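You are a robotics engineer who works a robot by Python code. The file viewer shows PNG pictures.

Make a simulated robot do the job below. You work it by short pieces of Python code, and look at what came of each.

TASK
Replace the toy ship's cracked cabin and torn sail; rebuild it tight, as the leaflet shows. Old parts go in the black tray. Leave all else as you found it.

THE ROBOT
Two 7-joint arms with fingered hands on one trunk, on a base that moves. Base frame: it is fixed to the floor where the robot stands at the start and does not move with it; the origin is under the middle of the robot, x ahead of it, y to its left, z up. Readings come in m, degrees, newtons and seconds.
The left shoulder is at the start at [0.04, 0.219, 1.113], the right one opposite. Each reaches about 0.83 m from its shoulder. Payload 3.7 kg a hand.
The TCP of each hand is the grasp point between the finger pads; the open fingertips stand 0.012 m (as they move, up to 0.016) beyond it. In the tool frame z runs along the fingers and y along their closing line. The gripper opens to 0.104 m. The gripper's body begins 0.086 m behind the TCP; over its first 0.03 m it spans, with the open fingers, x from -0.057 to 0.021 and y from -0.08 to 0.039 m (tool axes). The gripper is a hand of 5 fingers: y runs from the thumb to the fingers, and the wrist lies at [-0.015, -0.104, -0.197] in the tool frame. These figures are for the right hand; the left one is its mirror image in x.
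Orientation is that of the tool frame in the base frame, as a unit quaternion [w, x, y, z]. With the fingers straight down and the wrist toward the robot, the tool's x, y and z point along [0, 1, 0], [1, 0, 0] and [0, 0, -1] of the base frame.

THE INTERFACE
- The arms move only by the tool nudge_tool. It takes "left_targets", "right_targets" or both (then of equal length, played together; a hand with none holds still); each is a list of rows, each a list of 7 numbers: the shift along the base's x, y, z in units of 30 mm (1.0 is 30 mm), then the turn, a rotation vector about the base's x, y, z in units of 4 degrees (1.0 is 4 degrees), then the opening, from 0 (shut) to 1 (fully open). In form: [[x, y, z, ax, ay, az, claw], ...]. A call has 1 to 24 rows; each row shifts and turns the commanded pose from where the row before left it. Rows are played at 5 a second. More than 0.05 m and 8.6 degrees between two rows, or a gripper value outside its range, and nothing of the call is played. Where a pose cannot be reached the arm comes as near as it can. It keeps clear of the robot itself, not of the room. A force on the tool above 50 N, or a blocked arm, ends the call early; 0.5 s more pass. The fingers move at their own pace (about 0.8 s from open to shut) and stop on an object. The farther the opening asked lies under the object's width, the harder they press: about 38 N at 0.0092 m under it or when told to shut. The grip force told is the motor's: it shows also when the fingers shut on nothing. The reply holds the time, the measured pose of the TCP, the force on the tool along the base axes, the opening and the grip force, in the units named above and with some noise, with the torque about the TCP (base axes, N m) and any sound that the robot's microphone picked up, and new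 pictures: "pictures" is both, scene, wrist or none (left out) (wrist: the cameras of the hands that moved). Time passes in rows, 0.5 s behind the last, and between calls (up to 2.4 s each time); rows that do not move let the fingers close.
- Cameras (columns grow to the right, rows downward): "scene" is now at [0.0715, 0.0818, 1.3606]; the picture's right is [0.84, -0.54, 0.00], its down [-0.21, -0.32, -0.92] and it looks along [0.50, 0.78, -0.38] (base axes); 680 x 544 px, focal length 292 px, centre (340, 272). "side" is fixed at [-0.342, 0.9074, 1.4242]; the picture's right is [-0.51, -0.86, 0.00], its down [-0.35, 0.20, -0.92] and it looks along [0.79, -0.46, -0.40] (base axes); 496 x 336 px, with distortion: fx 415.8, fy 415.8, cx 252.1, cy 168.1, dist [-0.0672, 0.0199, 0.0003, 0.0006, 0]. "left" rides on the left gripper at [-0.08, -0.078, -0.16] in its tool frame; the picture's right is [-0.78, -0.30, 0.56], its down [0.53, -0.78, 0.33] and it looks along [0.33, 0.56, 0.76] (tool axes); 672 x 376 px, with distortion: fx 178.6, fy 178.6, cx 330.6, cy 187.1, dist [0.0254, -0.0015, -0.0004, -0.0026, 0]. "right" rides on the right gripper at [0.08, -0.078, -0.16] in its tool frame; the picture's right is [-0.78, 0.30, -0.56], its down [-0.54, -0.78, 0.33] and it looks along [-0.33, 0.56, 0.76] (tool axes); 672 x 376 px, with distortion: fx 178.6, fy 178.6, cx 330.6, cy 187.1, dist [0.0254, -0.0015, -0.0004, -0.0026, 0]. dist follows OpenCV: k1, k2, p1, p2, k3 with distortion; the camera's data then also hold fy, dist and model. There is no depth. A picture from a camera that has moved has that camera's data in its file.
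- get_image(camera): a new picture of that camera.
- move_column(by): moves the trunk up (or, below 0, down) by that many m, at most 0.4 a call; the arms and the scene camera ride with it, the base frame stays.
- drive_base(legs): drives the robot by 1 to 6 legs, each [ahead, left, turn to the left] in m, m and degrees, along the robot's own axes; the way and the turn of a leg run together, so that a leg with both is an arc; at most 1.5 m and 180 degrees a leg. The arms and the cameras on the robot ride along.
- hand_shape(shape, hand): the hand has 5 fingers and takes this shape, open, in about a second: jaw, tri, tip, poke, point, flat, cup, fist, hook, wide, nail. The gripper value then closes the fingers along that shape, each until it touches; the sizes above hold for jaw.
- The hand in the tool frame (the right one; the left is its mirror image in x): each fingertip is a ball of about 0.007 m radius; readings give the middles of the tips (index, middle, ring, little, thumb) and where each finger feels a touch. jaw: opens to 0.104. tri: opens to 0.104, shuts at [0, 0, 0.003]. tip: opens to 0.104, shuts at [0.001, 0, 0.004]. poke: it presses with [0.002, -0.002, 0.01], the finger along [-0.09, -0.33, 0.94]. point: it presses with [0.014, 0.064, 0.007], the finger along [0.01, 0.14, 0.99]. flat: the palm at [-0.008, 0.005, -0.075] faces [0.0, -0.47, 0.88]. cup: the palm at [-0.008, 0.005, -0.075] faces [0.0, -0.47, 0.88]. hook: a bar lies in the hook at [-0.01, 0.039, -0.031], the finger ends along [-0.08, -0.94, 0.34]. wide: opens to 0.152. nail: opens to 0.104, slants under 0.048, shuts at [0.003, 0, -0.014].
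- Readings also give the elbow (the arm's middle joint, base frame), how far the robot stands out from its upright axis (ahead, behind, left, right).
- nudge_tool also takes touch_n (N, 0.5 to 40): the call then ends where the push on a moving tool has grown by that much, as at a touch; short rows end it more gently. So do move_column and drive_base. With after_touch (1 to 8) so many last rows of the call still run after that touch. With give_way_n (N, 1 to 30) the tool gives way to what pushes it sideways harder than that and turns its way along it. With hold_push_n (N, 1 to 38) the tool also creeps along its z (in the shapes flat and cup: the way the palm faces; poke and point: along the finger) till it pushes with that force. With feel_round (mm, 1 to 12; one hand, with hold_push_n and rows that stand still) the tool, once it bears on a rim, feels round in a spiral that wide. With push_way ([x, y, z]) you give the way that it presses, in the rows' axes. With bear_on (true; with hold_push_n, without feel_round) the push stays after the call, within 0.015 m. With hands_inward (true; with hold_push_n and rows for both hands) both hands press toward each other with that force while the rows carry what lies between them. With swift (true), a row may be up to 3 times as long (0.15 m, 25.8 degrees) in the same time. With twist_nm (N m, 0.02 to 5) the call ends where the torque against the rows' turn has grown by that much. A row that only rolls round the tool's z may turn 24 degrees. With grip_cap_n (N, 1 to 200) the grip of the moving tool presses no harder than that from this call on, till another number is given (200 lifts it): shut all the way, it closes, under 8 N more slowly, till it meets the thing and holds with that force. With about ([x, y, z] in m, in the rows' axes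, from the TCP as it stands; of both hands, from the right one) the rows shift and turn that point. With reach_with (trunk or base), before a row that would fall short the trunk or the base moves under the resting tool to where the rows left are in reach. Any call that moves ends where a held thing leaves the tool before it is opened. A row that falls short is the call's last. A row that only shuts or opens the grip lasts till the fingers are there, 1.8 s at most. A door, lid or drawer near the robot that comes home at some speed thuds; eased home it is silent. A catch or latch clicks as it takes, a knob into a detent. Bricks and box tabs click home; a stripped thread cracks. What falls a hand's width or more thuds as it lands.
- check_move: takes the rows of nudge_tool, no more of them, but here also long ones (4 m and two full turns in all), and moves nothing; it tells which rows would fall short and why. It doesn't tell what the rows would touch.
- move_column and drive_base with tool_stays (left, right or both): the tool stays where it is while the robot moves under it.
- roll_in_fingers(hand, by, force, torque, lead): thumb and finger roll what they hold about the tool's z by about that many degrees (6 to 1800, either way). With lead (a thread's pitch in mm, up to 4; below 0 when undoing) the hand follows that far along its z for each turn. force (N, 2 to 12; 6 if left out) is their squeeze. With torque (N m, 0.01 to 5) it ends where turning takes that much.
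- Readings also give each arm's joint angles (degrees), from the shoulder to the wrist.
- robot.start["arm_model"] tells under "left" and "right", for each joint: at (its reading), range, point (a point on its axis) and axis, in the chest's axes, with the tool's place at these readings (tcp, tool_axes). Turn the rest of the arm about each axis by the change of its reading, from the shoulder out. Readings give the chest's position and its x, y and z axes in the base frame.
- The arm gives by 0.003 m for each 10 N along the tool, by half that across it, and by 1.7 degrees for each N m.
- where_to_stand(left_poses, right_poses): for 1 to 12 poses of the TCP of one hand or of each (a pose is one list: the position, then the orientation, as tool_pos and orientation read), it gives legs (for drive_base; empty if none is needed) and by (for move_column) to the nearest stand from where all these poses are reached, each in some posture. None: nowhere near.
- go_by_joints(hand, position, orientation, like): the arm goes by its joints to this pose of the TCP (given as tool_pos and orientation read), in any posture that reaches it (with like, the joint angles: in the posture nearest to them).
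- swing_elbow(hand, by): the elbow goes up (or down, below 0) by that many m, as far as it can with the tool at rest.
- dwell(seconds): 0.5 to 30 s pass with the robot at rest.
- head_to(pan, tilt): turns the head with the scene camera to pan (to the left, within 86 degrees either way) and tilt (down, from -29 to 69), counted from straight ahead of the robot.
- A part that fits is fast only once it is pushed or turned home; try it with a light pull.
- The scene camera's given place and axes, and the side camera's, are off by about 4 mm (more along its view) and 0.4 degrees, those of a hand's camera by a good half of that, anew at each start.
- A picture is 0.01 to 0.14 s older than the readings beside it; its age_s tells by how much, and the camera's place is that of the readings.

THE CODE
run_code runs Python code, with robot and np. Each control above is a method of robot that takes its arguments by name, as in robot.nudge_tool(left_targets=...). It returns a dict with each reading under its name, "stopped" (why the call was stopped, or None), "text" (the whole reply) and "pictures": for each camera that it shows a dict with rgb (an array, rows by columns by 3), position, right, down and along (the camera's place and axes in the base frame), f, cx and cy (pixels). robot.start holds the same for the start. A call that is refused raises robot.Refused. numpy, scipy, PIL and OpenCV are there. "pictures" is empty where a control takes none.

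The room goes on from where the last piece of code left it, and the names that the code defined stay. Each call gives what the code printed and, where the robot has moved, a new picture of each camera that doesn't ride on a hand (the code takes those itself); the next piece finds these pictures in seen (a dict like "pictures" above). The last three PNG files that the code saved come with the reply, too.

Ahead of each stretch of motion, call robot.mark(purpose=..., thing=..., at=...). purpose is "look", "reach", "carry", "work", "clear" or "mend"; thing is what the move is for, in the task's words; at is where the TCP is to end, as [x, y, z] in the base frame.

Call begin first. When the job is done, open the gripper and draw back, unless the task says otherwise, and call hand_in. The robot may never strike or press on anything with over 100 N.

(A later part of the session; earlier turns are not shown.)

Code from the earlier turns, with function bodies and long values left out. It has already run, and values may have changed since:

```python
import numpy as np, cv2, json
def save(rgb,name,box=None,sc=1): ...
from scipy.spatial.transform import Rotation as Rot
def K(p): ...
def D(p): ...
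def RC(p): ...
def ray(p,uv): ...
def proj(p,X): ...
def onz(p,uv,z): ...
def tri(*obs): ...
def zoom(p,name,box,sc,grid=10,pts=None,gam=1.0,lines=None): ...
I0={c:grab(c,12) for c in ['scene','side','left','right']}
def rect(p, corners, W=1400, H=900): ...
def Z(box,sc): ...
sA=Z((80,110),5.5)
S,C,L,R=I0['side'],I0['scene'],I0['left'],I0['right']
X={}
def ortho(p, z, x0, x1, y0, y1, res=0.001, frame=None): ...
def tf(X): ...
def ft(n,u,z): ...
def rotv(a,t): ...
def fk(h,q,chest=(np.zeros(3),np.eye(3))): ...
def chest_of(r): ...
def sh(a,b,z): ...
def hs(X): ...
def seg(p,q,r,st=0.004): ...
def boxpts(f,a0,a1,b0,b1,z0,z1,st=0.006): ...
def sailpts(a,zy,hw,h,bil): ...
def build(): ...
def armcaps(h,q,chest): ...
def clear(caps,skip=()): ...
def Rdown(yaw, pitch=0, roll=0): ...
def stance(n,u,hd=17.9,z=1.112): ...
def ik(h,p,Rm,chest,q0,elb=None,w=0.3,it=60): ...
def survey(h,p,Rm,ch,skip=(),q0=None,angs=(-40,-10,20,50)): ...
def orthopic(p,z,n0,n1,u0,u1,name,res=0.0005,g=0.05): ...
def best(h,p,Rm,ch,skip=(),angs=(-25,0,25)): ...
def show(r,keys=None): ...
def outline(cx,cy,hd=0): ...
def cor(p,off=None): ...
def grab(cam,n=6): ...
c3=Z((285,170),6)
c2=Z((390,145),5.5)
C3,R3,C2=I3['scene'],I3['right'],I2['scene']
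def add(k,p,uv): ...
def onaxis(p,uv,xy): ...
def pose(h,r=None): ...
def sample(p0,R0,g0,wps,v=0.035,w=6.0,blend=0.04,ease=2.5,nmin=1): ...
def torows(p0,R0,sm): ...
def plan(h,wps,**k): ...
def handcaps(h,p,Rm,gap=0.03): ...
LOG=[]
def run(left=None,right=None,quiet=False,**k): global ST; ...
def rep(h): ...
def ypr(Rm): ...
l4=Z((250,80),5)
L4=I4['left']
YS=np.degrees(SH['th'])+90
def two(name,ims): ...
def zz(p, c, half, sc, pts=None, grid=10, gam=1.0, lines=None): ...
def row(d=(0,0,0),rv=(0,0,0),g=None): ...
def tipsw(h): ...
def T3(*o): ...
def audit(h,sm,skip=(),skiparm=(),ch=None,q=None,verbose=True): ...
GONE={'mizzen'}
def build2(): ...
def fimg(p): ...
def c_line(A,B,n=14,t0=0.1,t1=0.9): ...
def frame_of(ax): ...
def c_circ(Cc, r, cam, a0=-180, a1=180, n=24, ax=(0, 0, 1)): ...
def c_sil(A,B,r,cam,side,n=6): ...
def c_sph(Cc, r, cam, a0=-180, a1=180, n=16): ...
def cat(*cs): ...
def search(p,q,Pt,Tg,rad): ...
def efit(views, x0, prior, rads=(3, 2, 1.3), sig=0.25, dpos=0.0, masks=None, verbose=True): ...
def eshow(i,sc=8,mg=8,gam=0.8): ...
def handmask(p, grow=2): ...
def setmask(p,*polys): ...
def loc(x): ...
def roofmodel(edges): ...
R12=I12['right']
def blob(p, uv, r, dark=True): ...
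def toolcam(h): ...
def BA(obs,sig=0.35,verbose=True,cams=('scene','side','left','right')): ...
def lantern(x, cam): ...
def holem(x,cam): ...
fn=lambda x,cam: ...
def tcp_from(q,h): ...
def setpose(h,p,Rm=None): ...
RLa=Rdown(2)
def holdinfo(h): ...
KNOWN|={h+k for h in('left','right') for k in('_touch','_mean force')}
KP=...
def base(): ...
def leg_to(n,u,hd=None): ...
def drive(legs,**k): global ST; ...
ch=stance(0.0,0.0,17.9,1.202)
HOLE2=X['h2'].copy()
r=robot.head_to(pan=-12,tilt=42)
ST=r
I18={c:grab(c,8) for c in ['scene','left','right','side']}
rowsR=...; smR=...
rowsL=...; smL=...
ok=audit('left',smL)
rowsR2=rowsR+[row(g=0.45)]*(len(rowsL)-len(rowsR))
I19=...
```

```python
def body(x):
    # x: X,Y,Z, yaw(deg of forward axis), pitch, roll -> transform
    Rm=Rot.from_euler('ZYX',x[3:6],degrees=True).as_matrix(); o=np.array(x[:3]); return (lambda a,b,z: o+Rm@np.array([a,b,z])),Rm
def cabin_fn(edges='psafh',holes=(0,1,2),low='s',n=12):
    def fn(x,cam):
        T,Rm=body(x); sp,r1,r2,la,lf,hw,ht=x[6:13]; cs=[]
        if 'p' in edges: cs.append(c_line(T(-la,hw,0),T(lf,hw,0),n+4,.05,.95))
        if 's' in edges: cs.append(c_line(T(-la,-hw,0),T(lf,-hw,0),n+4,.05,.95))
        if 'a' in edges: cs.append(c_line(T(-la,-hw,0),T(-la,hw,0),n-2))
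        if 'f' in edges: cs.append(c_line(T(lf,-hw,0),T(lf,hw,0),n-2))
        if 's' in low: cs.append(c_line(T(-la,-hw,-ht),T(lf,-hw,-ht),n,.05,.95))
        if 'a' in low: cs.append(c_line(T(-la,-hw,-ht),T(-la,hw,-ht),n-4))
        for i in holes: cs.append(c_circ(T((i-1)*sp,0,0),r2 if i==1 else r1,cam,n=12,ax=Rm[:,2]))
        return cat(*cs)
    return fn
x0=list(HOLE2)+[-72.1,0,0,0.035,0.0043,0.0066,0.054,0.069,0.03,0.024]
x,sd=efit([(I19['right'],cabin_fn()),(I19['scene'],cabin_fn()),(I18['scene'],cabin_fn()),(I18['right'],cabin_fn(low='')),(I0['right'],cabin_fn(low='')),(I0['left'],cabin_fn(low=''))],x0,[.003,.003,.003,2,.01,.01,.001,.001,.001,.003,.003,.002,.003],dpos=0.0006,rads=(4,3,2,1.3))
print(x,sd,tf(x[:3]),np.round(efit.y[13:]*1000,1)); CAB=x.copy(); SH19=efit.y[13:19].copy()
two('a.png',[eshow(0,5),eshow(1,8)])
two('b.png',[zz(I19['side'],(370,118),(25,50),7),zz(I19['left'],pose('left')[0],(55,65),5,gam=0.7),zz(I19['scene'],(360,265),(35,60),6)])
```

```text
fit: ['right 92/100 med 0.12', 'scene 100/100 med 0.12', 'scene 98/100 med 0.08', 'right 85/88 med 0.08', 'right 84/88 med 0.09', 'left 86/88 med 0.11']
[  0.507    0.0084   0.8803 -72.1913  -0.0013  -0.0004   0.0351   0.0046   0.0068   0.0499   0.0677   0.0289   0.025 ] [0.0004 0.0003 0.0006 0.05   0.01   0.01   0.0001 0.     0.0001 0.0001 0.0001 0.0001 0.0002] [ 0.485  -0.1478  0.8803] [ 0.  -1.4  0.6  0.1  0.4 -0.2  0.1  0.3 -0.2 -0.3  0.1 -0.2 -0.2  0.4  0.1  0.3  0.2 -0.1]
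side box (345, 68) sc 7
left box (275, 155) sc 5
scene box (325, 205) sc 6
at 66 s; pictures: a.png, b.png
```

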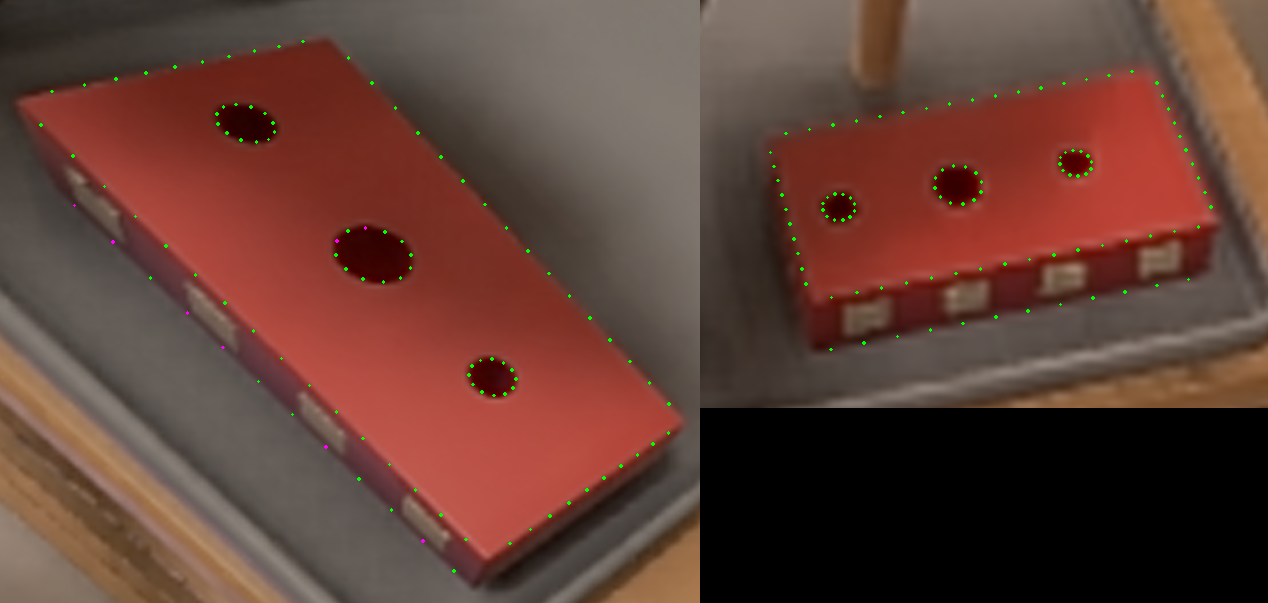

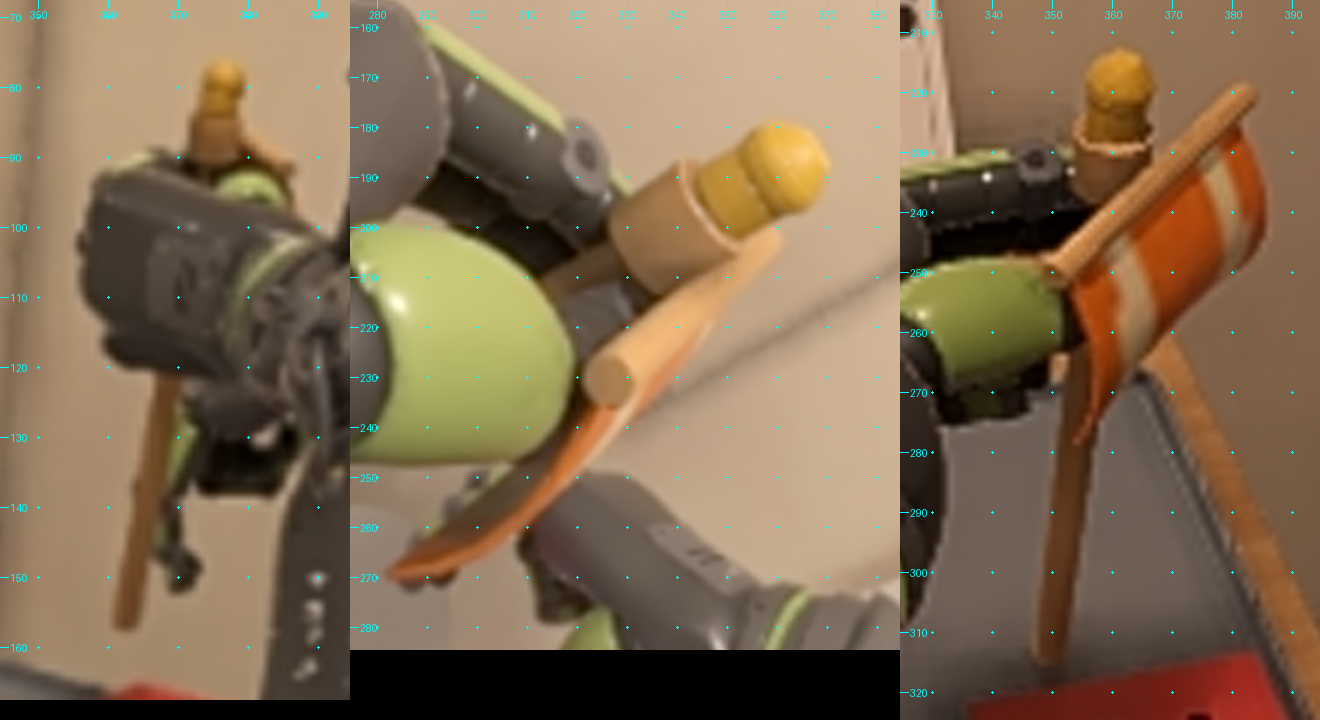

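```python
def mast_fn(lo=None,foot=True,cap=None):
    def fn(x,cam):
        F,Cc=x[:3],x[3:6]; ax=(Cc-F)/np.linalg.norm(Cc-F); cs=[]
        if lo:
            for sd_ in(-1,1): cs.append(c_sil(F+ax*lo[0],F+ax*lo[1],x[6],cam,sd_,10))
        if foot: cs.append(c_circ(F,x[8],cam,-60,60,7,ax))
        if cap: cs.append(c_sph(Cc,x[7],cam,*cap,12))
        return cat(*cs)
    return fn
F0=T3((I19['right'],(160.5,50.5)),(I19['scene'],(349.5,314)),(I19['side'],(362.5,157)))
C0=T3((I19['left'],Z((275,155),5)(783-350,167)),(I19['scene'],Z((325,205),6)(1120-900,82)),(I19['side'],Z((345,68),7)(223,80)))
def shifted(p,d):
    q=dict(p); q['position']=np.array(p['position'])+d; return q
V=[(shifted(I19['right'],SH19[:3]),mast_fn((0.004,0.022))),(shifted(I19['scene'],SH19[3:]),mast_fn((0.005,0.085),cap=(-100,100))),(I19['side'],mast_fn((0.005,0.06),cap=(-100,100))),(I19['left'],mast_fn(None,False,(-110,110)))]
x,sd=efit(V,np.r_[F0,C0,0.0055,0.0087,0.005],[.003]*6+[.001,.001,.001],dpos=0.0003)
print(x,sd); ax=x[3:6]-x[:3]; print('len',np.linalg.norm(ax),'tilt',np.degrees(ax[:2]/ax[2]),'foot-hole',x[:3]-CAB[:3]); MX=x.copy()
p,Rm=pose('left'); print('in tool',Rm.T@(x[:3]-p),Rm.T@(x[3:6]-p),ST.get('left_touch'))
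two('a.png',[eshow(0,6),eshow(1,4),eshow(2,5),eshow(3,8)])
```

```text
[0.4894 0.0318 0.9476] ship [ 0.7666 -0.0307  0.9476] [[0.0, -0.8], [0.1, -0.2], [0.1, 0.2]]
   [0.4822 0.0186 1.184 ] ship [ 0.7776 -0.0409  1.184 ] [[-0.5, 0.8], [-0.2, -0.4], [0.0, -0.1]]
fit: ['right 27/27 med 0.06', 'scene 38/39 med 0.22', 'side 34/39 med 0.14', 'left 12/12 med 0.09']
[0.49   0.032  0.948  0.4819 0.0189 1.183  0.0061 0.0086 0.0049] [0.0003 0.0002 0.0004 0.0004 0.0003 0.0003 0.     0.0001 0.0003]
len 0.2355060266989653 tilt [-1.9881 -3.2065] foot-hole [-0.0169  0.0236  0.0677]
in tool [ 0.1865  0.0171 -0.0184] [-0.0485  0.002  -0.02  ] [[-0.0121, 0.0108, -0.0185], [0.0072, 0.0096, -0.0123], None, None, [-0.0023, 0.0002, -0.0202]]
at 66 s; pictures: a.png
```

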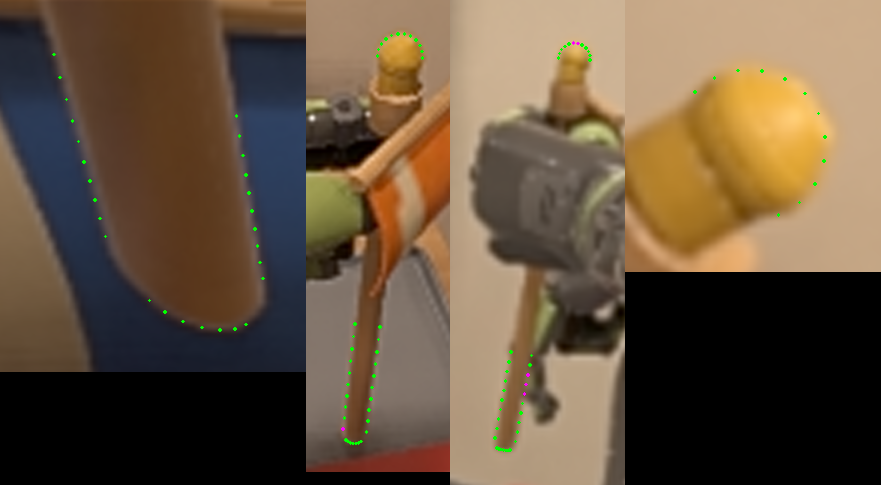

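```python
def align(v,w=(0,0,1)):
    v=np.array(v)/np.linalg.norm(v); c=np.cross(v,w); s_=np.linalg.norm(c)
    return Rot.from_rotvec(c/max(s_,1e-12)*np.arctan2(s_,v@np.array(w))).as_matrix()
p,Rm=pose('left'); dR=align(MX[3:6]-MX[:3]); tgt=CAB[:3]+[0,0,0.007]
pn=tgt-dR@(MX[:3]-p); Rn=dR@Rm
sm,rows=plan('left',[(pn+[0,0,0.022],Rn,0),(pn,Rn,0,0.008)],v=0.011,blend=0.008,ease=2.5)
if audit('left',sm):
    run(left=rows); holdinfo('left')
    I20={c:grab(c,8) for c in ['scene','left','right','side']}
def fit_mast_hole(I,F0,C0,lo=(0.004,0.05),show=True):
    def both(f1,f2): return lambda x,cam: cat(f1(x[:9],cam),f2(np.r_[x[9:12],CAB[3:]],cam))
    V=[(I['right'],both(mast_fn(lo),cabin_fn('sfa',(0,2),''))),(I['scene'],both(mast_fn((0.005,0.085),cap=(-100,100)),cabin_fn('sfa',(0,2),''))),(I['side'],lambda x,cam:mast_fn((0.02,0.06),False,cap=(-100,100))(x[:9],cam)),(I['left'],lambda x,cam:mast_fn(None,False,(-110,110))(x[:9],cam))]
    x,sd=efit(V,np.r_[F0,C0,0.006,0.0086,0.0049,CAB[:3]],[.002]*3+[.003]*3+[.0001,.0002,.0002]+[.0003]*3,dpos=0.0006,rads=(3,2,1.3))
    ax=x[3:6]-x[:3]; print('len %.4f'%np.linalg.norm(ax),'tilt',np.degrees(ax[:2]/ax[2]),'foot-hole',x[:3]-x[9:12],'sd',sd[:3])
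    if show: two('a.png',[eshow(0,4),eshow(1,4)])
    return x
MX2=fit_mast_hole(I20,tgt,tgt+[0,0,0.2355])
```

```text
left 10 rows; hand (0.09, 'knuck', 'newsail', 9) arm (0.14, 'fore2', 'newsail', 9) ikerr 0.0000 q [ 27   1 -48 107  -8 -39 119] margin [ 93  24  99  28 156  65  53] elbow [0.19 0.21 0.93]
left t 68.0 p [ 0.5118 -0.0123  1.0746] ship [ 0.8148 -0.0196  1.0746] ypr [31.77 -3.31 89.71] F [0.6, -1.3, 0.4] T [-0.01, -0.01, 0.02] gap 0.0 grip 15.0 q [27.0, 1.2, -48.5, 106.9, -8.3, -39.2, 119.8] elb [0.194 0.217 0.926]
  tips [[-0.0094, 0.0028, 0.003], [0.009, -0.0053, -0.0016], [-0.001, 0.0063, -0.0007]] touch [[-0.0117, 0.0116, -0.0186], [0.0072, 0.0078, -0.0126], None, None, [-0.0019, 0.001, -0.0203]] meanF None
fit: ['right 84/87 med 0.11', 'scene 88/99 med 0.16', 'side 29/32 med 0.15', 'left 12/12 med 0.17']
len 0.2357 tilt [-0.0018  0.2087] foot-hole [-0.0007 -0.0014  0.0066] sd [0.0003 0.0003 0.0006]
at 68 s; pictures: scene, side, a.png
```

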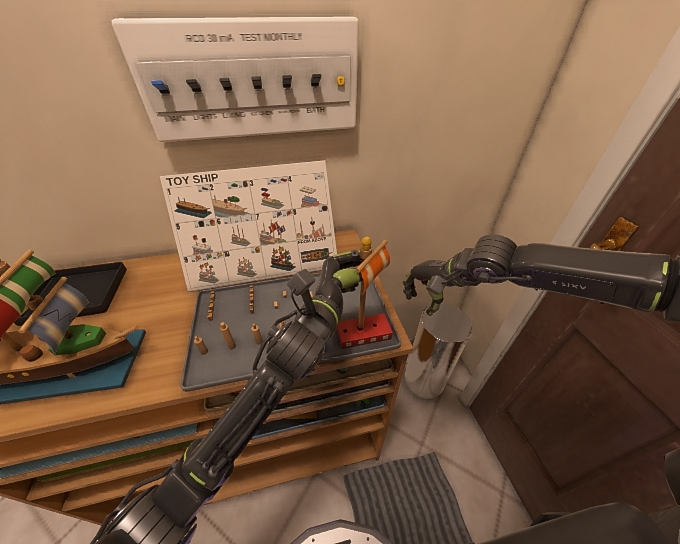

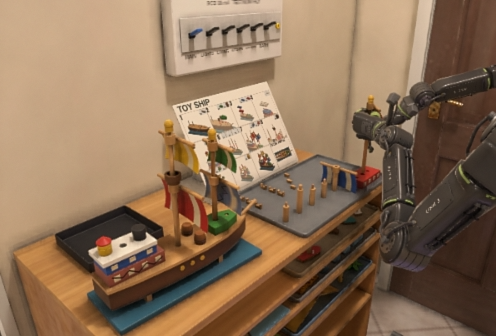

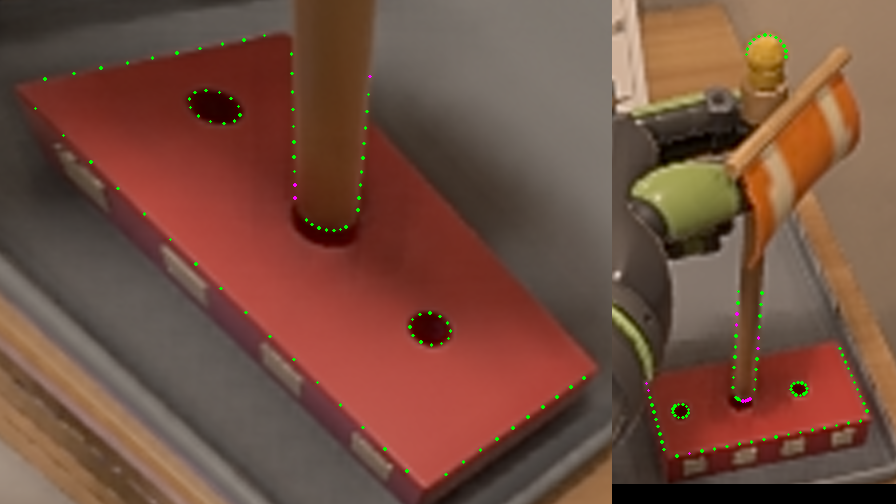

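```python
r=run(left=[row((0.0007,0.0014,-0.001),g=0),row((0,0,-0.002),g=0)]+[row((0,0,-0.004),g=0)]*6+[row((0,0,-0.002),g=0)]*3,touch_n=3); holdinfo('left')
I21={c:grab(c,6) for c in ['scene','left','right']}
two('a.png',[zz(I21['right'],CAB[:3],(70,60),4),zz(I21['scene'],CAB[:3]+[0,0,0.11],(40,60),6),zz(I21['left'],pose('left')[0],(50,60),5,gam=0.7)])
```

```text
left t 71.1 p [ 0.5113 -0.0107  1.0442] ship [ 0.8131 -0.0197  1.0442] ypr [31.76 -3.09 89.78] F [1.1, 0.4, 1.3] T [0.08, -0.14, -0.02] gap 0.0 grip 22.0 q [23.4, 1.5, -48.1, 104.0, -10.6, -33.4, 119.5] elb [0.177 0.218 0.917]
  STOPPED: stopped in row 11 (left hand): the force on the tool changed by as much as was asked; the commanded pose now lies on the row's line, as far along as the tool got
  extra {'stopped in row 11 (left hand)': "the force on the tool changed by as much as was asked; the commanded pose now lies on the row's line, as far along as the tool got"}
  tips [[-0.0061, 0.0025, 0.0025], [0.0115, -0.0063, -0.0023], [0.001, 0.0067, -0.002]] touch [[-0.0083, 0.008, -0.019], [0.0138, 0.0094, -0.0179], None, None, [0.0004, 0.0008, -0.0197]] meanF None
right box (135, 73) sc 4
scene box (321, 234) sc 6
left box (280, 160) sc 5
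at 71 s; pictures: scene, side, a.png
```

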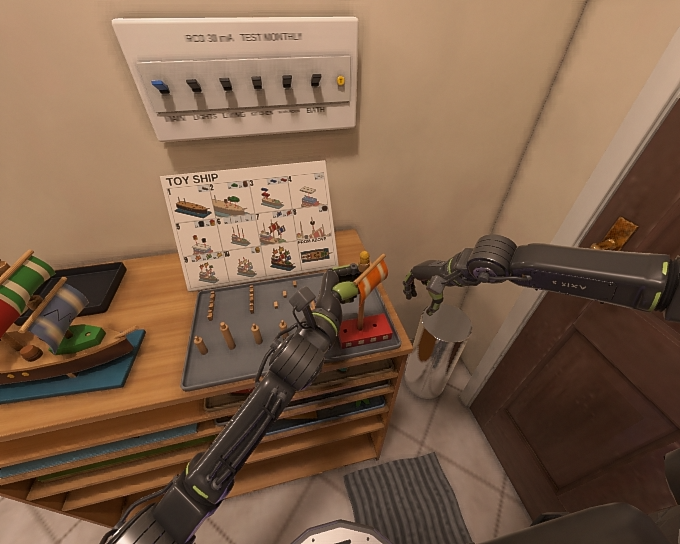

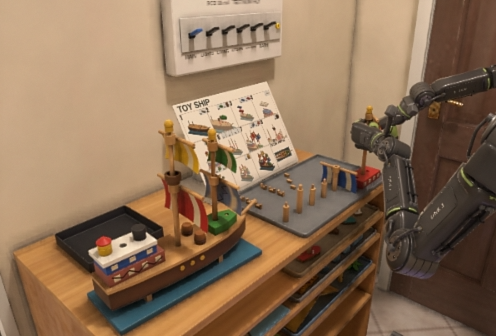

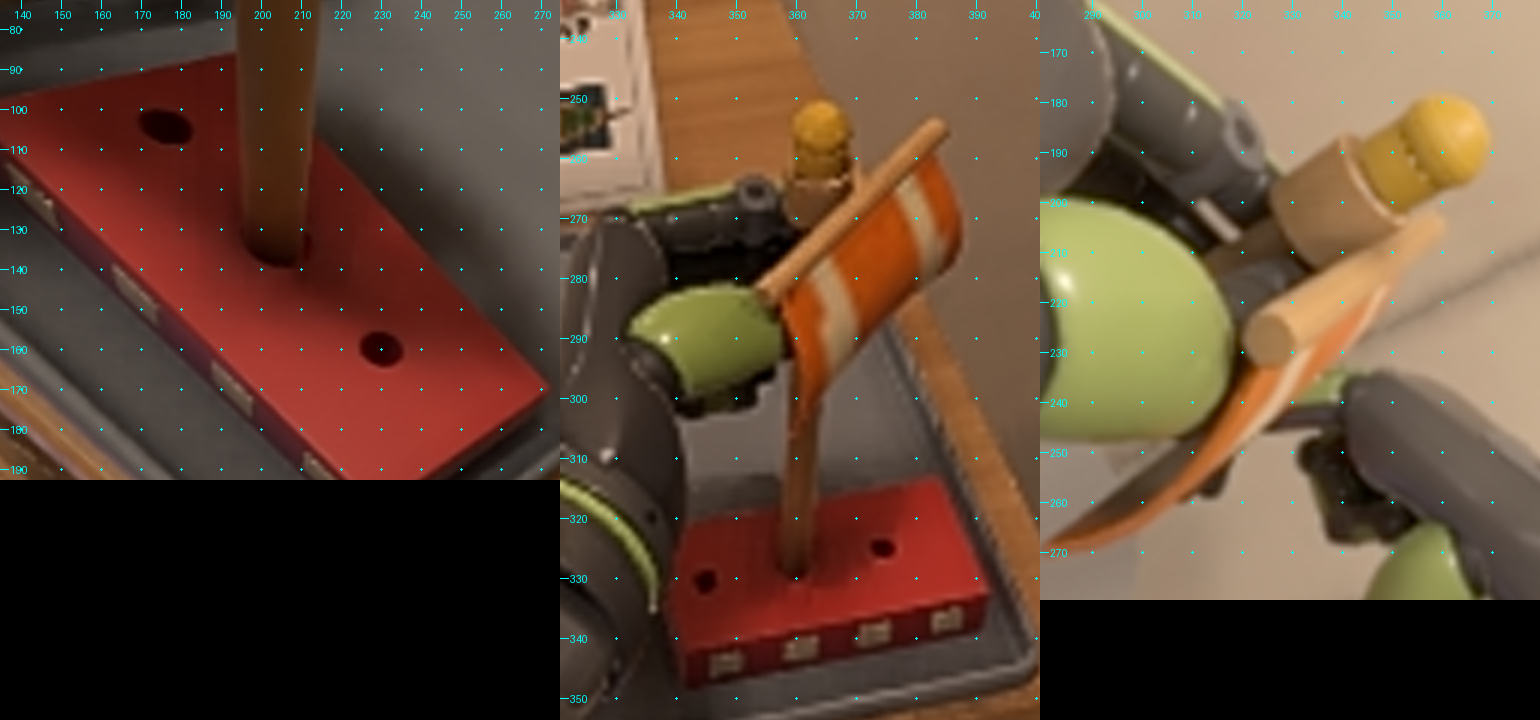

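```python
p,Rm=pose('left'); ty,tz=Rm[:,1],Rm[:,2]
robot.mark(purpose='clear',thing='rear mast',at=[float(v) for v in p-tz*0.08])
r=run(left=[row(ty*0.003+[0,0,-0.001],g=0.05),row(ty*0.004+[0,0,-0.002],g=0.10),row(ty*0.003+[0,0,-0.003],g=0.15),row((0,0,-0.001),g=0.15)]); holdinfo('left')
I22={c:grab(c,6) for c in ['scene','left','right']}
two('a.png',[zz(I22['right'],CAB[:3],(70,60),4),zz(I22['scene'],CAB[:3]+[0,0,0.11],(40,60),6),zz(I22['left'],pose('left')[0],(50,60),5,gam=0.7)])
```

```text
left t 72.4 p [ 0.5195 -0.006   1.0359] ship [ 0.8106 -0.0106  1.0359] ypr [31.84 -3.32 89.53] F [-0.3, -0.1, -0.5] T [0.02, 0.03, 0.0] gap 0.0169 grip 0.0 q [23.8, 1.7, -47.5, 101.7, -9.7, -31.4, 119.5] elb [0.18  0.218 0.917]
  tips [[-0.0079, 0.0143, 0.0043], [0.0098, 0.0143, 0.0047], [0.0, -0.0232, 0.0042]] touch None meanF None
right box (134, 73) sc 4
scene box (321, 234) sc 6
left box (281, 161) sc 5
at 73 s; pictures: scene, side, a.png
```

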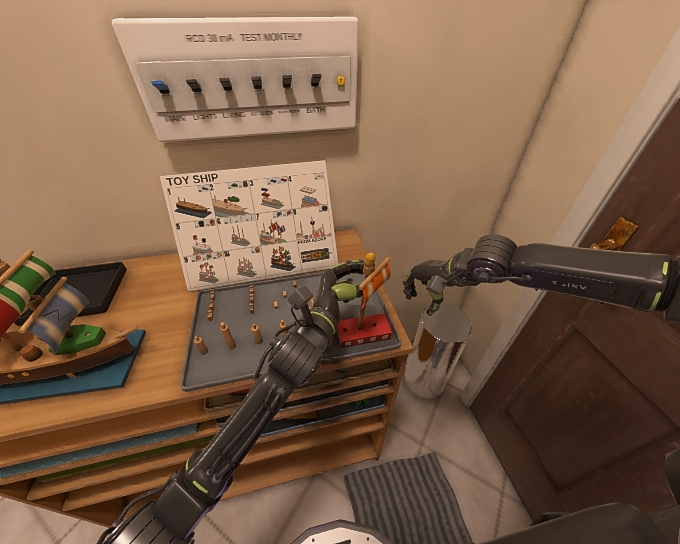

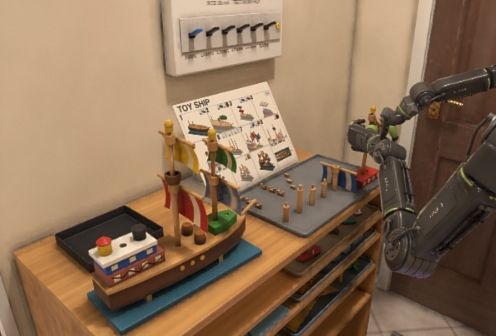

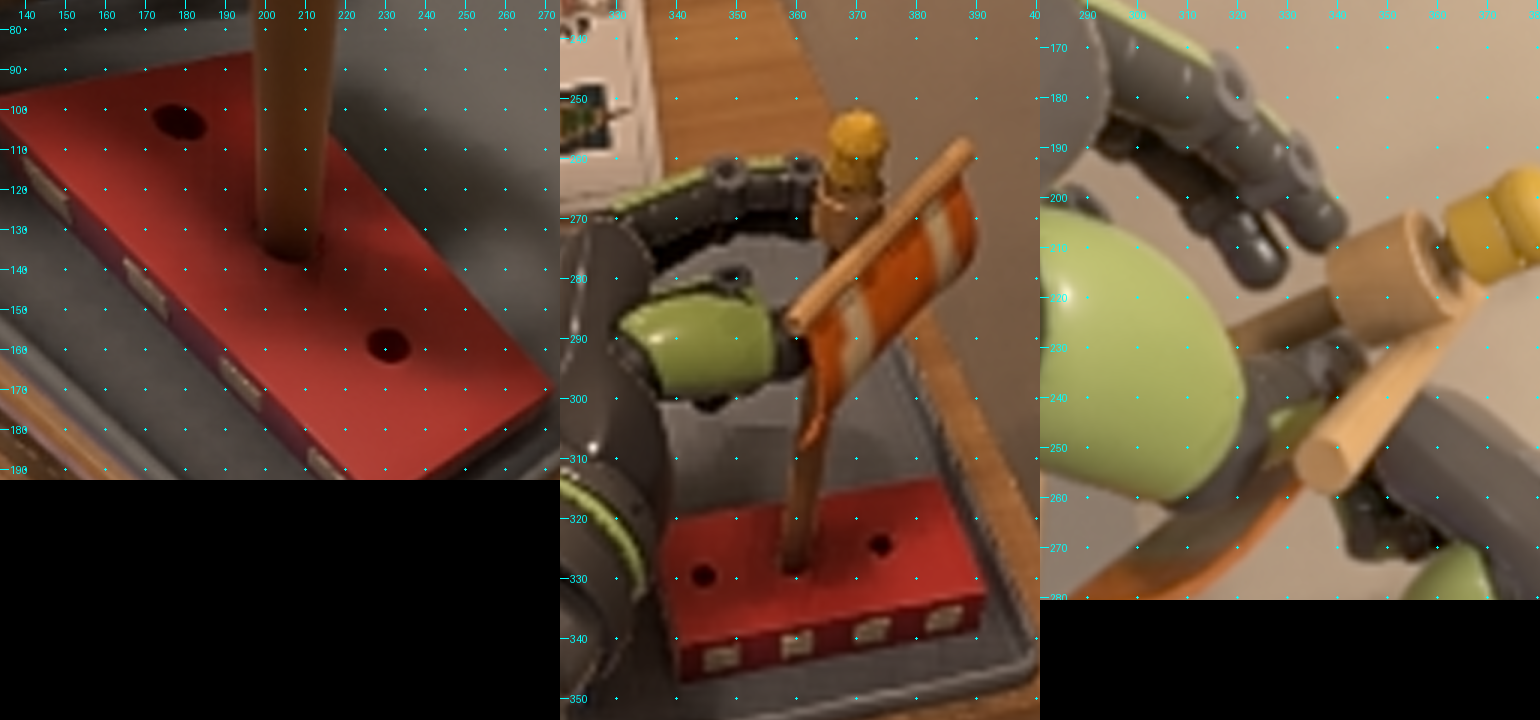

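```python
Cc=T3((I22['scene'],Z((321,234),6)(858-560,137)),(I22['left'],Z((281,161),5)(1530-1040,212)))
F_=CAB[:3]+[0.001,0.001,-0.024]; p,Rm=pose('left')
ax=(Cc-F_)/np.linalg.norm(Cc-F_); m=F_+ax*(p[2]-F_[2])/ax[2]; print(np.linalg.norm(Cc-F_),np.degrees(ax[:2]),'mast in tool',Rm.T@(m-p))
ys=T3((I22['scene'],Z((321,234),6)(796-560,319)),(I22['left'],Z((281,161),5)(1322-1040,464))); yp=T3((I22['scene'],Z((321,234),6)(963-560,146)),(I22['left'],Z((281,161),5)(1478-1040,290)))
print(Rm.T@(ys-p),Rm.T@(yp-p))
I22['side']=grab('side',4)
two('a.png',[zz(I22['left'],(350,220),(45,45),8,tipsw('left')[[0,1,4]],gam=0.7),zz(I22['right'],(230,10),(110,60),3)])
```

```text
[ 0.5029 -0.0012  1.0934] ship [ 0.8019 -0.0255  1.0934] [[-0.1, -0.2], [-0.1, 0.4]]
0.23737248735492184 [-1.2177 -2.5714] mast in tool [ 0.0006 -0.0091 -0.0143]
   [0.4541 0.0137 1.063 ] ship [ 0.7756 -0.0693  1.063 ] [[0.0, 0.3], [0.4, -0.7]]
   [ 0.5357 -0.0366  1.0651] ship [ 0.8441 -0.0022  1.0651] [[0.0, 0.1], [0.0, -0.2]]
[-0.024  -0.0466 -0.0515] [-0.0293 -0.004   0.0343]
left box (305, 175) sc 8
right box (120, -50) sc 3
at 73 s; pictures: a.png
```

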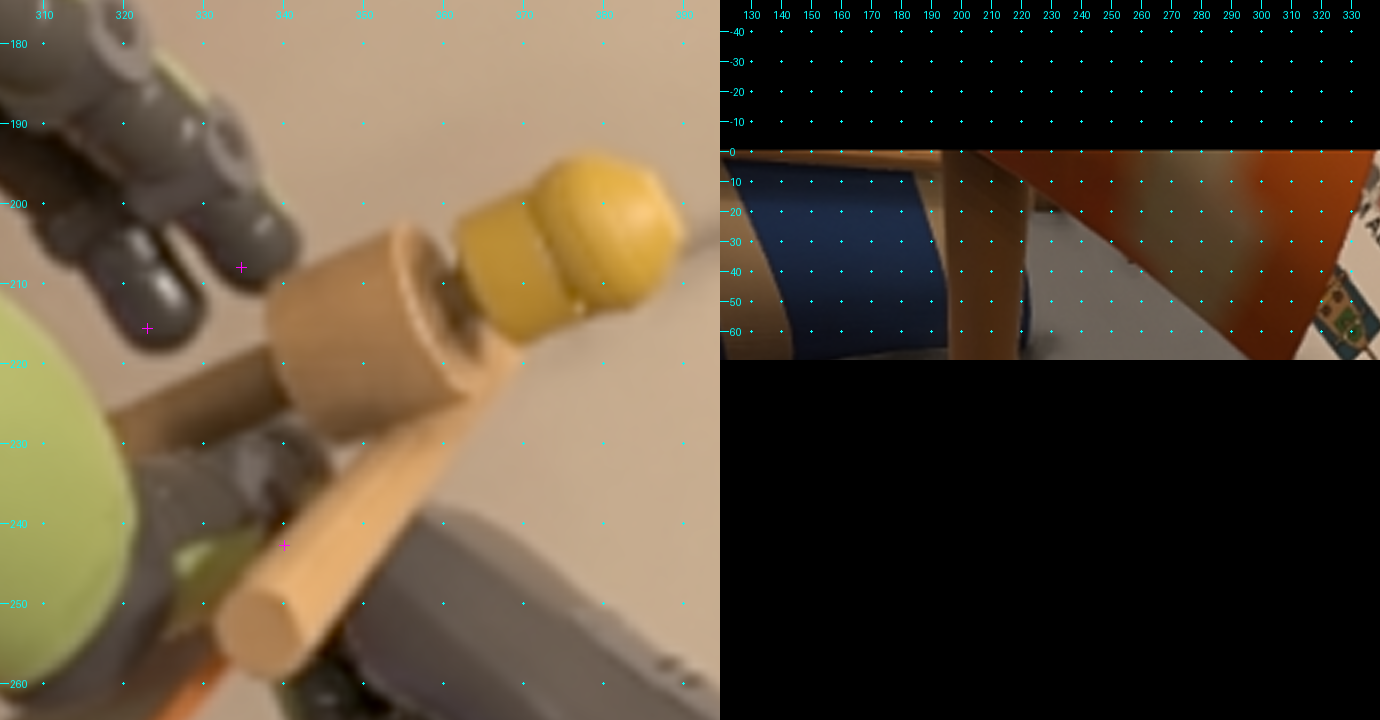

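```python
p,Rm=pose('left'); ty,tz=Rm[:,1],Rm[:,2]
r=run(left=[row(-tz*0.003-ty*0.002,g=0.15),row(-tz*0.006-ty*0.003,g=0.15),row(-tz*0.008-ty*0.002,g=0.15),row(-tz*0.011-ty*0.001,g=0.15),row(-tz*0.013,g=0.15),row(-tz*0.013+ty*0.002,g=0.15),row(-tz*0.012+ty*0.003,g=0.15),row(-tz*0.008+ty*0.002,g=0.15)])
I23={c:grab(c,6) for c in ['scene','left','right']}
two('a.png',[zz(I23['right'],CAB[:3],(70,60),4),zz(I23['scene'],CAB[:3]+[0,0,0.11],(40,60),6),zz(I23['left'],CAB[:3]+[0,0,0.17],(50,60),5,gam=0.7)])
```

```text
left t 74.8 p [0.4813 0.0571 1.0372] ship [ 0.7401 -0.0325  1.0372] ypr [31.95 -3.29 89.42] F [-0.5, -0.3, -0.1] T [0.02, -0.01, 0.02] gap 0.017 grip 0.1 q [20.3, 14.4, -45.2, 113.6, -3.5, -31.9, 119.6] elb [0.159 0.291 0.918]
right box (135, 74) sc 4
scene box (322, 234) sc 6
left box (315, 165) sc 5
at 75 s; pictures: scene, side, a.png
```

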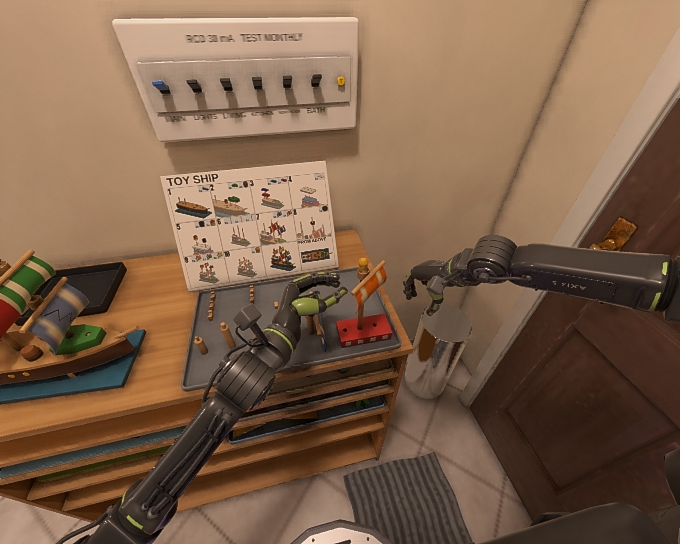

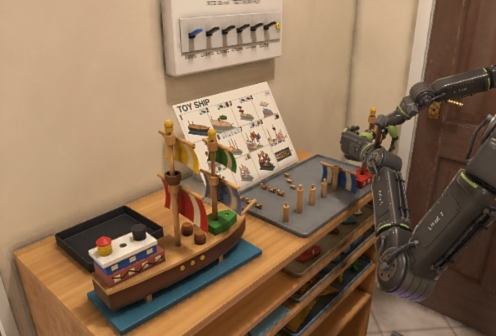

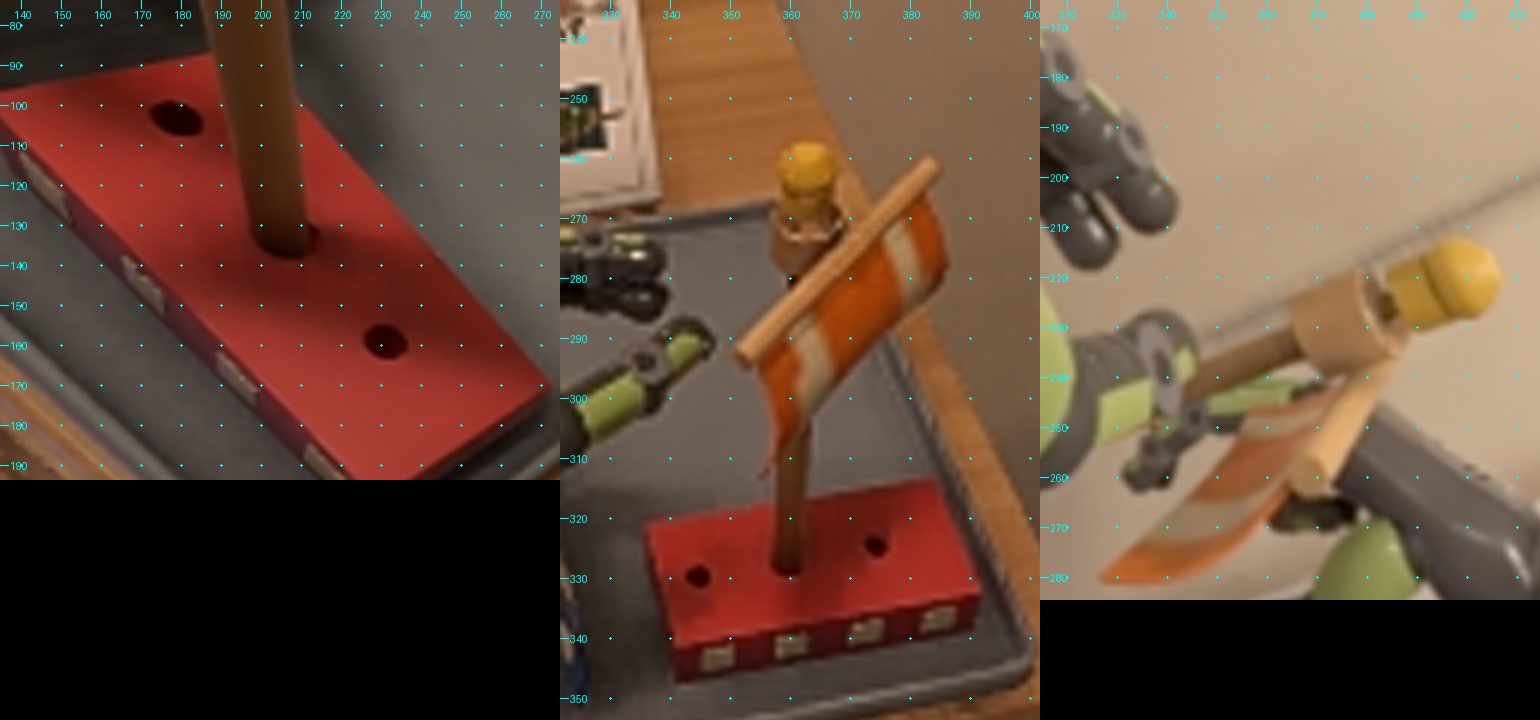

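```python
def parked_mast():
    return np.vstack([seg(CAB[:3],CAB[:3]+[-0.012,0,0.215],0.010),seg(CAB[:3]+[-0.065,0.005,0.18],CAB[:3]+[0.03,-0.045,0.18],0.015),seg(CAB[:3]+[-0.07,-0.005,0.145],CAB[:3]+[0.02,-0.055,0.145],0.015)])
EXTRA={'pmast':parked_mast()}
def build2():
    O={k:v for k,v in build().items() if k not in GONE}; O.update(EXTRA); return O
OB=build2()
smL,rowsL=plan('left',[(ft(0.40,-0.03,1.035),Rdown(22,0,72),0.2),(ft(0.375,-0.06,1.02),Rdown(14,0,60),0.3)],v=0.02,blend=0.03,ease=2.5)
audit('left',smL); qL=audit.q
smR,rowsR=plan('right',[(ft(0.50,-0.30,1.15),Rdown(26),0.45),(ft(0.49,-0.17,1.25),Rdown(10),0.45)],v=0.036,blend=0.07,ease=3)
audit('right',smR); qR=audit.q
for du in np.arange(0.3,0.9,0.1):
    ch=(chest_of(ST)[0]+ft(0,du,0),chest_of(ST)[1]); print(round(du,1),clear(armcaps('left',qL,ch)),clear(handcaps('left',smL[-1][0]+ft(0,du,0),smL[-1][1])),clear(handcaps('right',smR[-1][0]+ft(0,du,0),smR[-1][1],0.047)))
ch=stance(0.0,0.865,17.9,1.202)
RP=Rot.from_rotvec(np.radians(-4.5)*(sh(1,0,0)-sh(0,0,0))*-1).as_matrix()@Rdown(YS,0,60)
print([hs(sh(-0.047,0,0.872)+RP@np.array(t)) for t in [(-0.008,0.053,0.003),(0.0093,0.054,0.0037),(0,-0.054,0.0025),(0.0243,-0.007,-0.055),(0.037,-0.008,-0.061)]])
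survey('left',sh(-0.047,0,0.872),RP,ch,('hull','table'),q0=qL,angs=(-80,-55,-30))
```

```text
left 10 rows; hand (0.025, 'thumb', 'pmast', 0) arm (0.15, 'fore2', 'table', 0) ikerr 0.0000 q [ 41  36 -61 133  25 -52 105] margin [ 87  38  86  11 139  63  53] elbow [0.22 0.4  1.01]
right 15 rows; hand (0.051, 'knuck', 'pmast', 1) arm (0.119, 'fore2', 'pmast', 0) ikerr 0.0000 q [ 126   40  -91   99  -94   92 -116] margin [44 63 41 35 51 23 23] elbow [ 0.24 -0.41  1.35]
0.3 (0.153, 'fore2', 'bluesail') (0.087, 'knuck', 'bluesail') (0.287, 'middle', 'pmast')
0.4 (0.145, 'fore2', 'main') (0.057, 'knuck', 'bluesail') (0.198, 'index', 'forecap')
0.5 (0.173, 'fore2', 'main') (0.052, 'knuck', 'main') (0.116, 'index', 'forecap')
0.6 (0.228, 'fore2', 'table') (0.07, 'index', 'main') (0.08, 'index', 'forecap')
0.7 (0.253, 'fore2', 'table') (0.122, 'middle', 'cabins') (0.045, 'index', 'main')
0.8 (0.298, 'fore2', 'table') (0.138, 'middle', 'cabins') (0.096, 'middle', 'main')
0.9 (0.363, 'fore2', 'table') (0.184, 'middle', 'table') (0.181, 'little', 'main')
[array([-0.0404,  0.0524,  0.8816]), array([-0.0484,  0.0546,  0.8664]), array([-0.0448, -0.0537,  0.8665]), array([-0.1068, -0.0075,  0.8779]), array([-0.1183, -0.0079,  0.8698])]
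   -80 [ 30  -8 -31  65  46 -32  28] 0.0 L 0.54 [0.21 1.03 0.94] (0.142, 'fore2', 'cabins')
   -55 [ 39   1 -52  65  47 -22  49] 0.0 L 0.54 [0.25 1.07 0.96] (0.142, 'fore2', 'cabins')
   -30 [ 50   7 -74  65  34 -13  85] 0.0 L 0.54 [0.29 1.1  1.01] (0.142, 'fore2', 'cabins')
   hand (0.024, 'index', 'cabins')
at 75 s; pictures: none, as the robot has not moved
```

```python
robot.mark(purpose='reach',thing="ship's base plate, to hold it down",at=[float(v) for v in sh(-0.047,0,0.872)])
run(left=rowsL,right=rowsR)
drive([leg_to(0.0,0.865)])
r=robot.head_to(pan=-24,tilt=42); ST=r
I24={c:grab(c,8) for c in ['scene','left','right']}
two('a.png',[zz(I24['right'],sh(0.02,0,0.98),(45,40),6,KP),zz(I24['scene'],sh(0.1,0,0.97),(90,70),4,KP)])
```

```text
left t 78.9 p [0.3758 0.0578 1.021 ] ship [ 0.714  -0.1347  1.021 ] ypr [13.91  0.01 60.22] F [-0.3, -0.8, 0.5] T [-0.01, -0.01, 0.04] gap 0.0315 grip 0.0 q [40.4, 35.4, -60.6, 133.1, 24.4, -53.0, 104.2] elb [0.22  0.396 1.005]
right t 78.9 p [ 0.5177 -0.0099  1.2478] ship [ 0.8139 -0.0133  1.2478] ypr [ 9.82 -0.1   0.24] F [-0.4, -0.9, -0.1] T [0.01, 0.0, 0.0] gap 0.0452 grip 0.0 q [125.0, 40.5, -90.0, 98.9, -93.9, 93.0, -115.8] elb [ 0.242 -0.404  1.351]
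base [-0.0011  0.8684 17.3   ] t 83.9 stopped None stands [0.56, 0.313, 0.462, 0.476] {}
right box (249, 186) sc 6
scene box (278, 191) sc 4
at 85 s; pictures: scene, side, a.png
```

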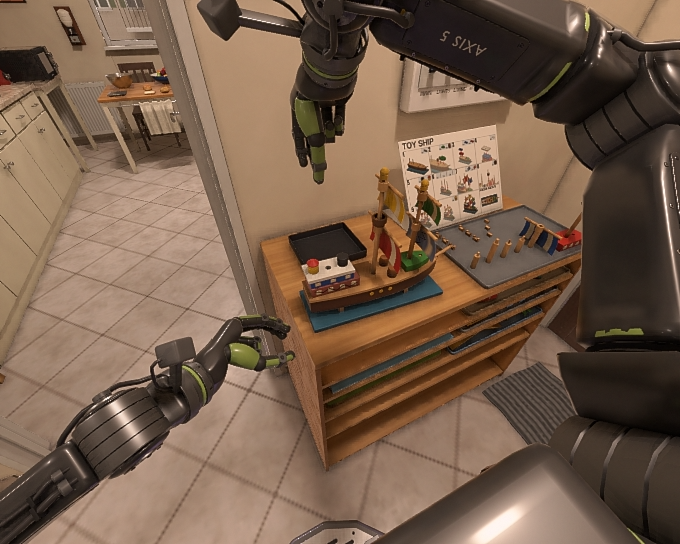

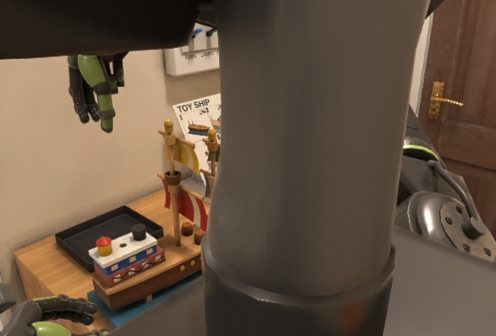

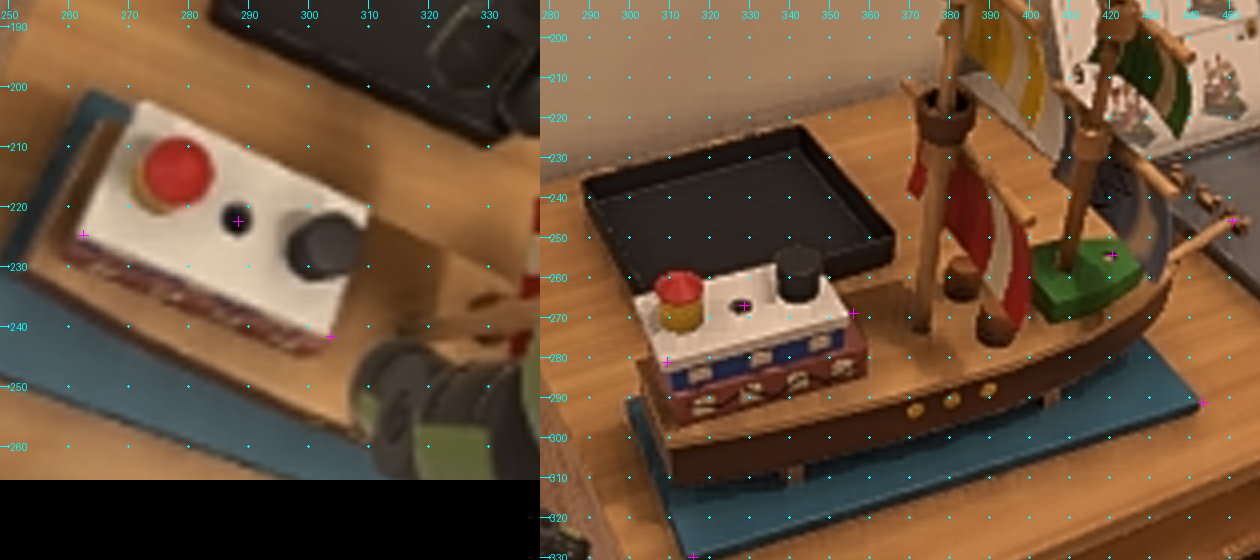

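```python
smL,rowsL=plan('left',[(sh(-0.125,-0.025,0.94),RP,0.9),(sh(-0.062,0,0.895),RP,0.92,0.016)],v=0.026,blend=0.03,ease=2.5)
ok=audit('left',smL)
smR,rowsR=plan('right',[(sh(-0.04,-0.005,1.10),RLa,0.45),(sh(-0.037,-0.001,1.045),RLa,0.42,0.018)],v=0.026,blend=0.03,ease=2.5)
ok&=audit('right',smR)
if ok:
    run(left=rowsL,right=rowsR)
    I25={c:grab(c,8) for c in ['scene','left','right','side']}
    two('a.png',[zz(I25['left'],sh(-0.02,0,0.93),(75,65),5,KP),zz(I25['scene'],sh(-0.05,0,0.92),(55,55),6,KP)])
    def stern_fit(I,cams=('right','scene','side'),x0=None):
        fn=lambda x,cam: cat(lantern(np.r_[x[0],x[1],x[2],0.0122,0.0216,0.0133],cam),c_circ(sh(x[3],x[4],x[2]),0.0066,cam,n=14))
        return efit([(I[c],fn) for c in cams],[-0.037,0,0.9845,-0.002,0],[.003,.003,.0005,.003,.003],dpos=0.0006)
    x,sd=stern_fit(I25); print(x,sd); two('b.png',[eshow(0,8),eshow(1,10),eshow(2,10)])
```

```text
left 15 rows; hand (0.0, 'index', 'hull', 13) arm (0.149, 'fore2', 'hull', 14) ikerr 0.0000 q [ 51  11 -72  72  34 -16  85] margin [107  34  75  12 128  63  68] elbow [0.29 1.12 1.01]
right 12 rows; hand (0.024, 'middle', 'lantern', 11) arm (0.104, 'fore2', 'main', 11) ikerr 0.0000 q [ 105   40 -103  101 -116   77 -100] margin [45 62 44 43 48 22 57] elbow [0.29 0.45 1.26]
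at 85 s; pictures: none, as the robot has not moved
```

```python
z12=Z((254,181),7)
print('deck ss'); T3((R12,z12(47,528)),(L4,l4(27,1057)),(S,sA(162,1008)),(C3,c3(177,920)))
print('deck sp'); T3((R12,z12(148,213)),(S,sA(73,915)),(C3,c3(119,782)))
print('keel ss'); T3((S,sA(180,1095)),(C3,c3(182,982)),(C2,c2(97,578)))
print('red bot ss'); T3((R12,z12(106,497)),(L4,l4(72,1036)),(S,sA(168,973)),(C3,c3(190,888)))
print('red top ss'); T3((L4,l4(128,990)),(S,sA(158,917)),(C3,c3(180,847)))
print('red top bs'); T3((S,sA(470,768)),(C3,c3(491,754)),(C2,c2(243,573)))
print('blue top ss'); T3((L4,l4(160,968)),(S,sA(146,872)),(C3,c3(175,812)))
for uv in [(200,560),(300,593),(450,635),(600,668)]: print(hs(onz(cor(R12),z12(*uv),0.929)))
```

```text
deck ss
   [0.2874 0.8315 0.9255] ship [-0.0582 -0.0336  0.9255] [[0.9, -1.0], [0.9, 1.1], [-0.3, 0.3], [-0.6, 0.3]]
deck sp
   [0.3558 0.8468 0.9238] ship [-0.0565  0.0364  0.9238] [[0.7, -0.2], [-0.6, -0.6], [0.1, 1.0]]
keel ss
   [0.2896 0.8304 0.888 ] ship [-0.0566 -0.0318  0.888 ] [[-0.2, -0.2], [0.0, -0.2], [-0.2, 0.2]]
red bot ss
   [0.2944 0.8256 0.933 ] ship [-0.0508 -0.0283  0.933 ] [[0.1, 0.3], [0.6, -1.0], [0.3, -0.1], [-0.4, 0.5]]
red top ss
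   [0.2969 0.8262 0.9544] ship [-0.0507 -0.0258  0.9544] [[-0.5, 0.4], [-0.3, -0.2], [0.3, -0.1]]
red top bs
   [0.3185 0.7123 0.9596] ship [ 0.065  -0.0322  0.9596] [[-0.1, -0.3], [0.1, 0.5], [0.2, -0.1]]
blue top ss
   [0.2969 0.8275 0.9715] ship [-0.052  -0.0254  0.9715] [[0.7, -0.5], [-0.3, 0.3], [0.1, 0.3]]
[-0.0264 -0.0361  0.929 ]
[-0.0016 -0.039   0.929 ]
[ 0.0387 -0.0421  0.929 ]
[ 0.0839 -0.0435  0.929 ]
at 85 s; pictures: none, as the robot has not moved
```

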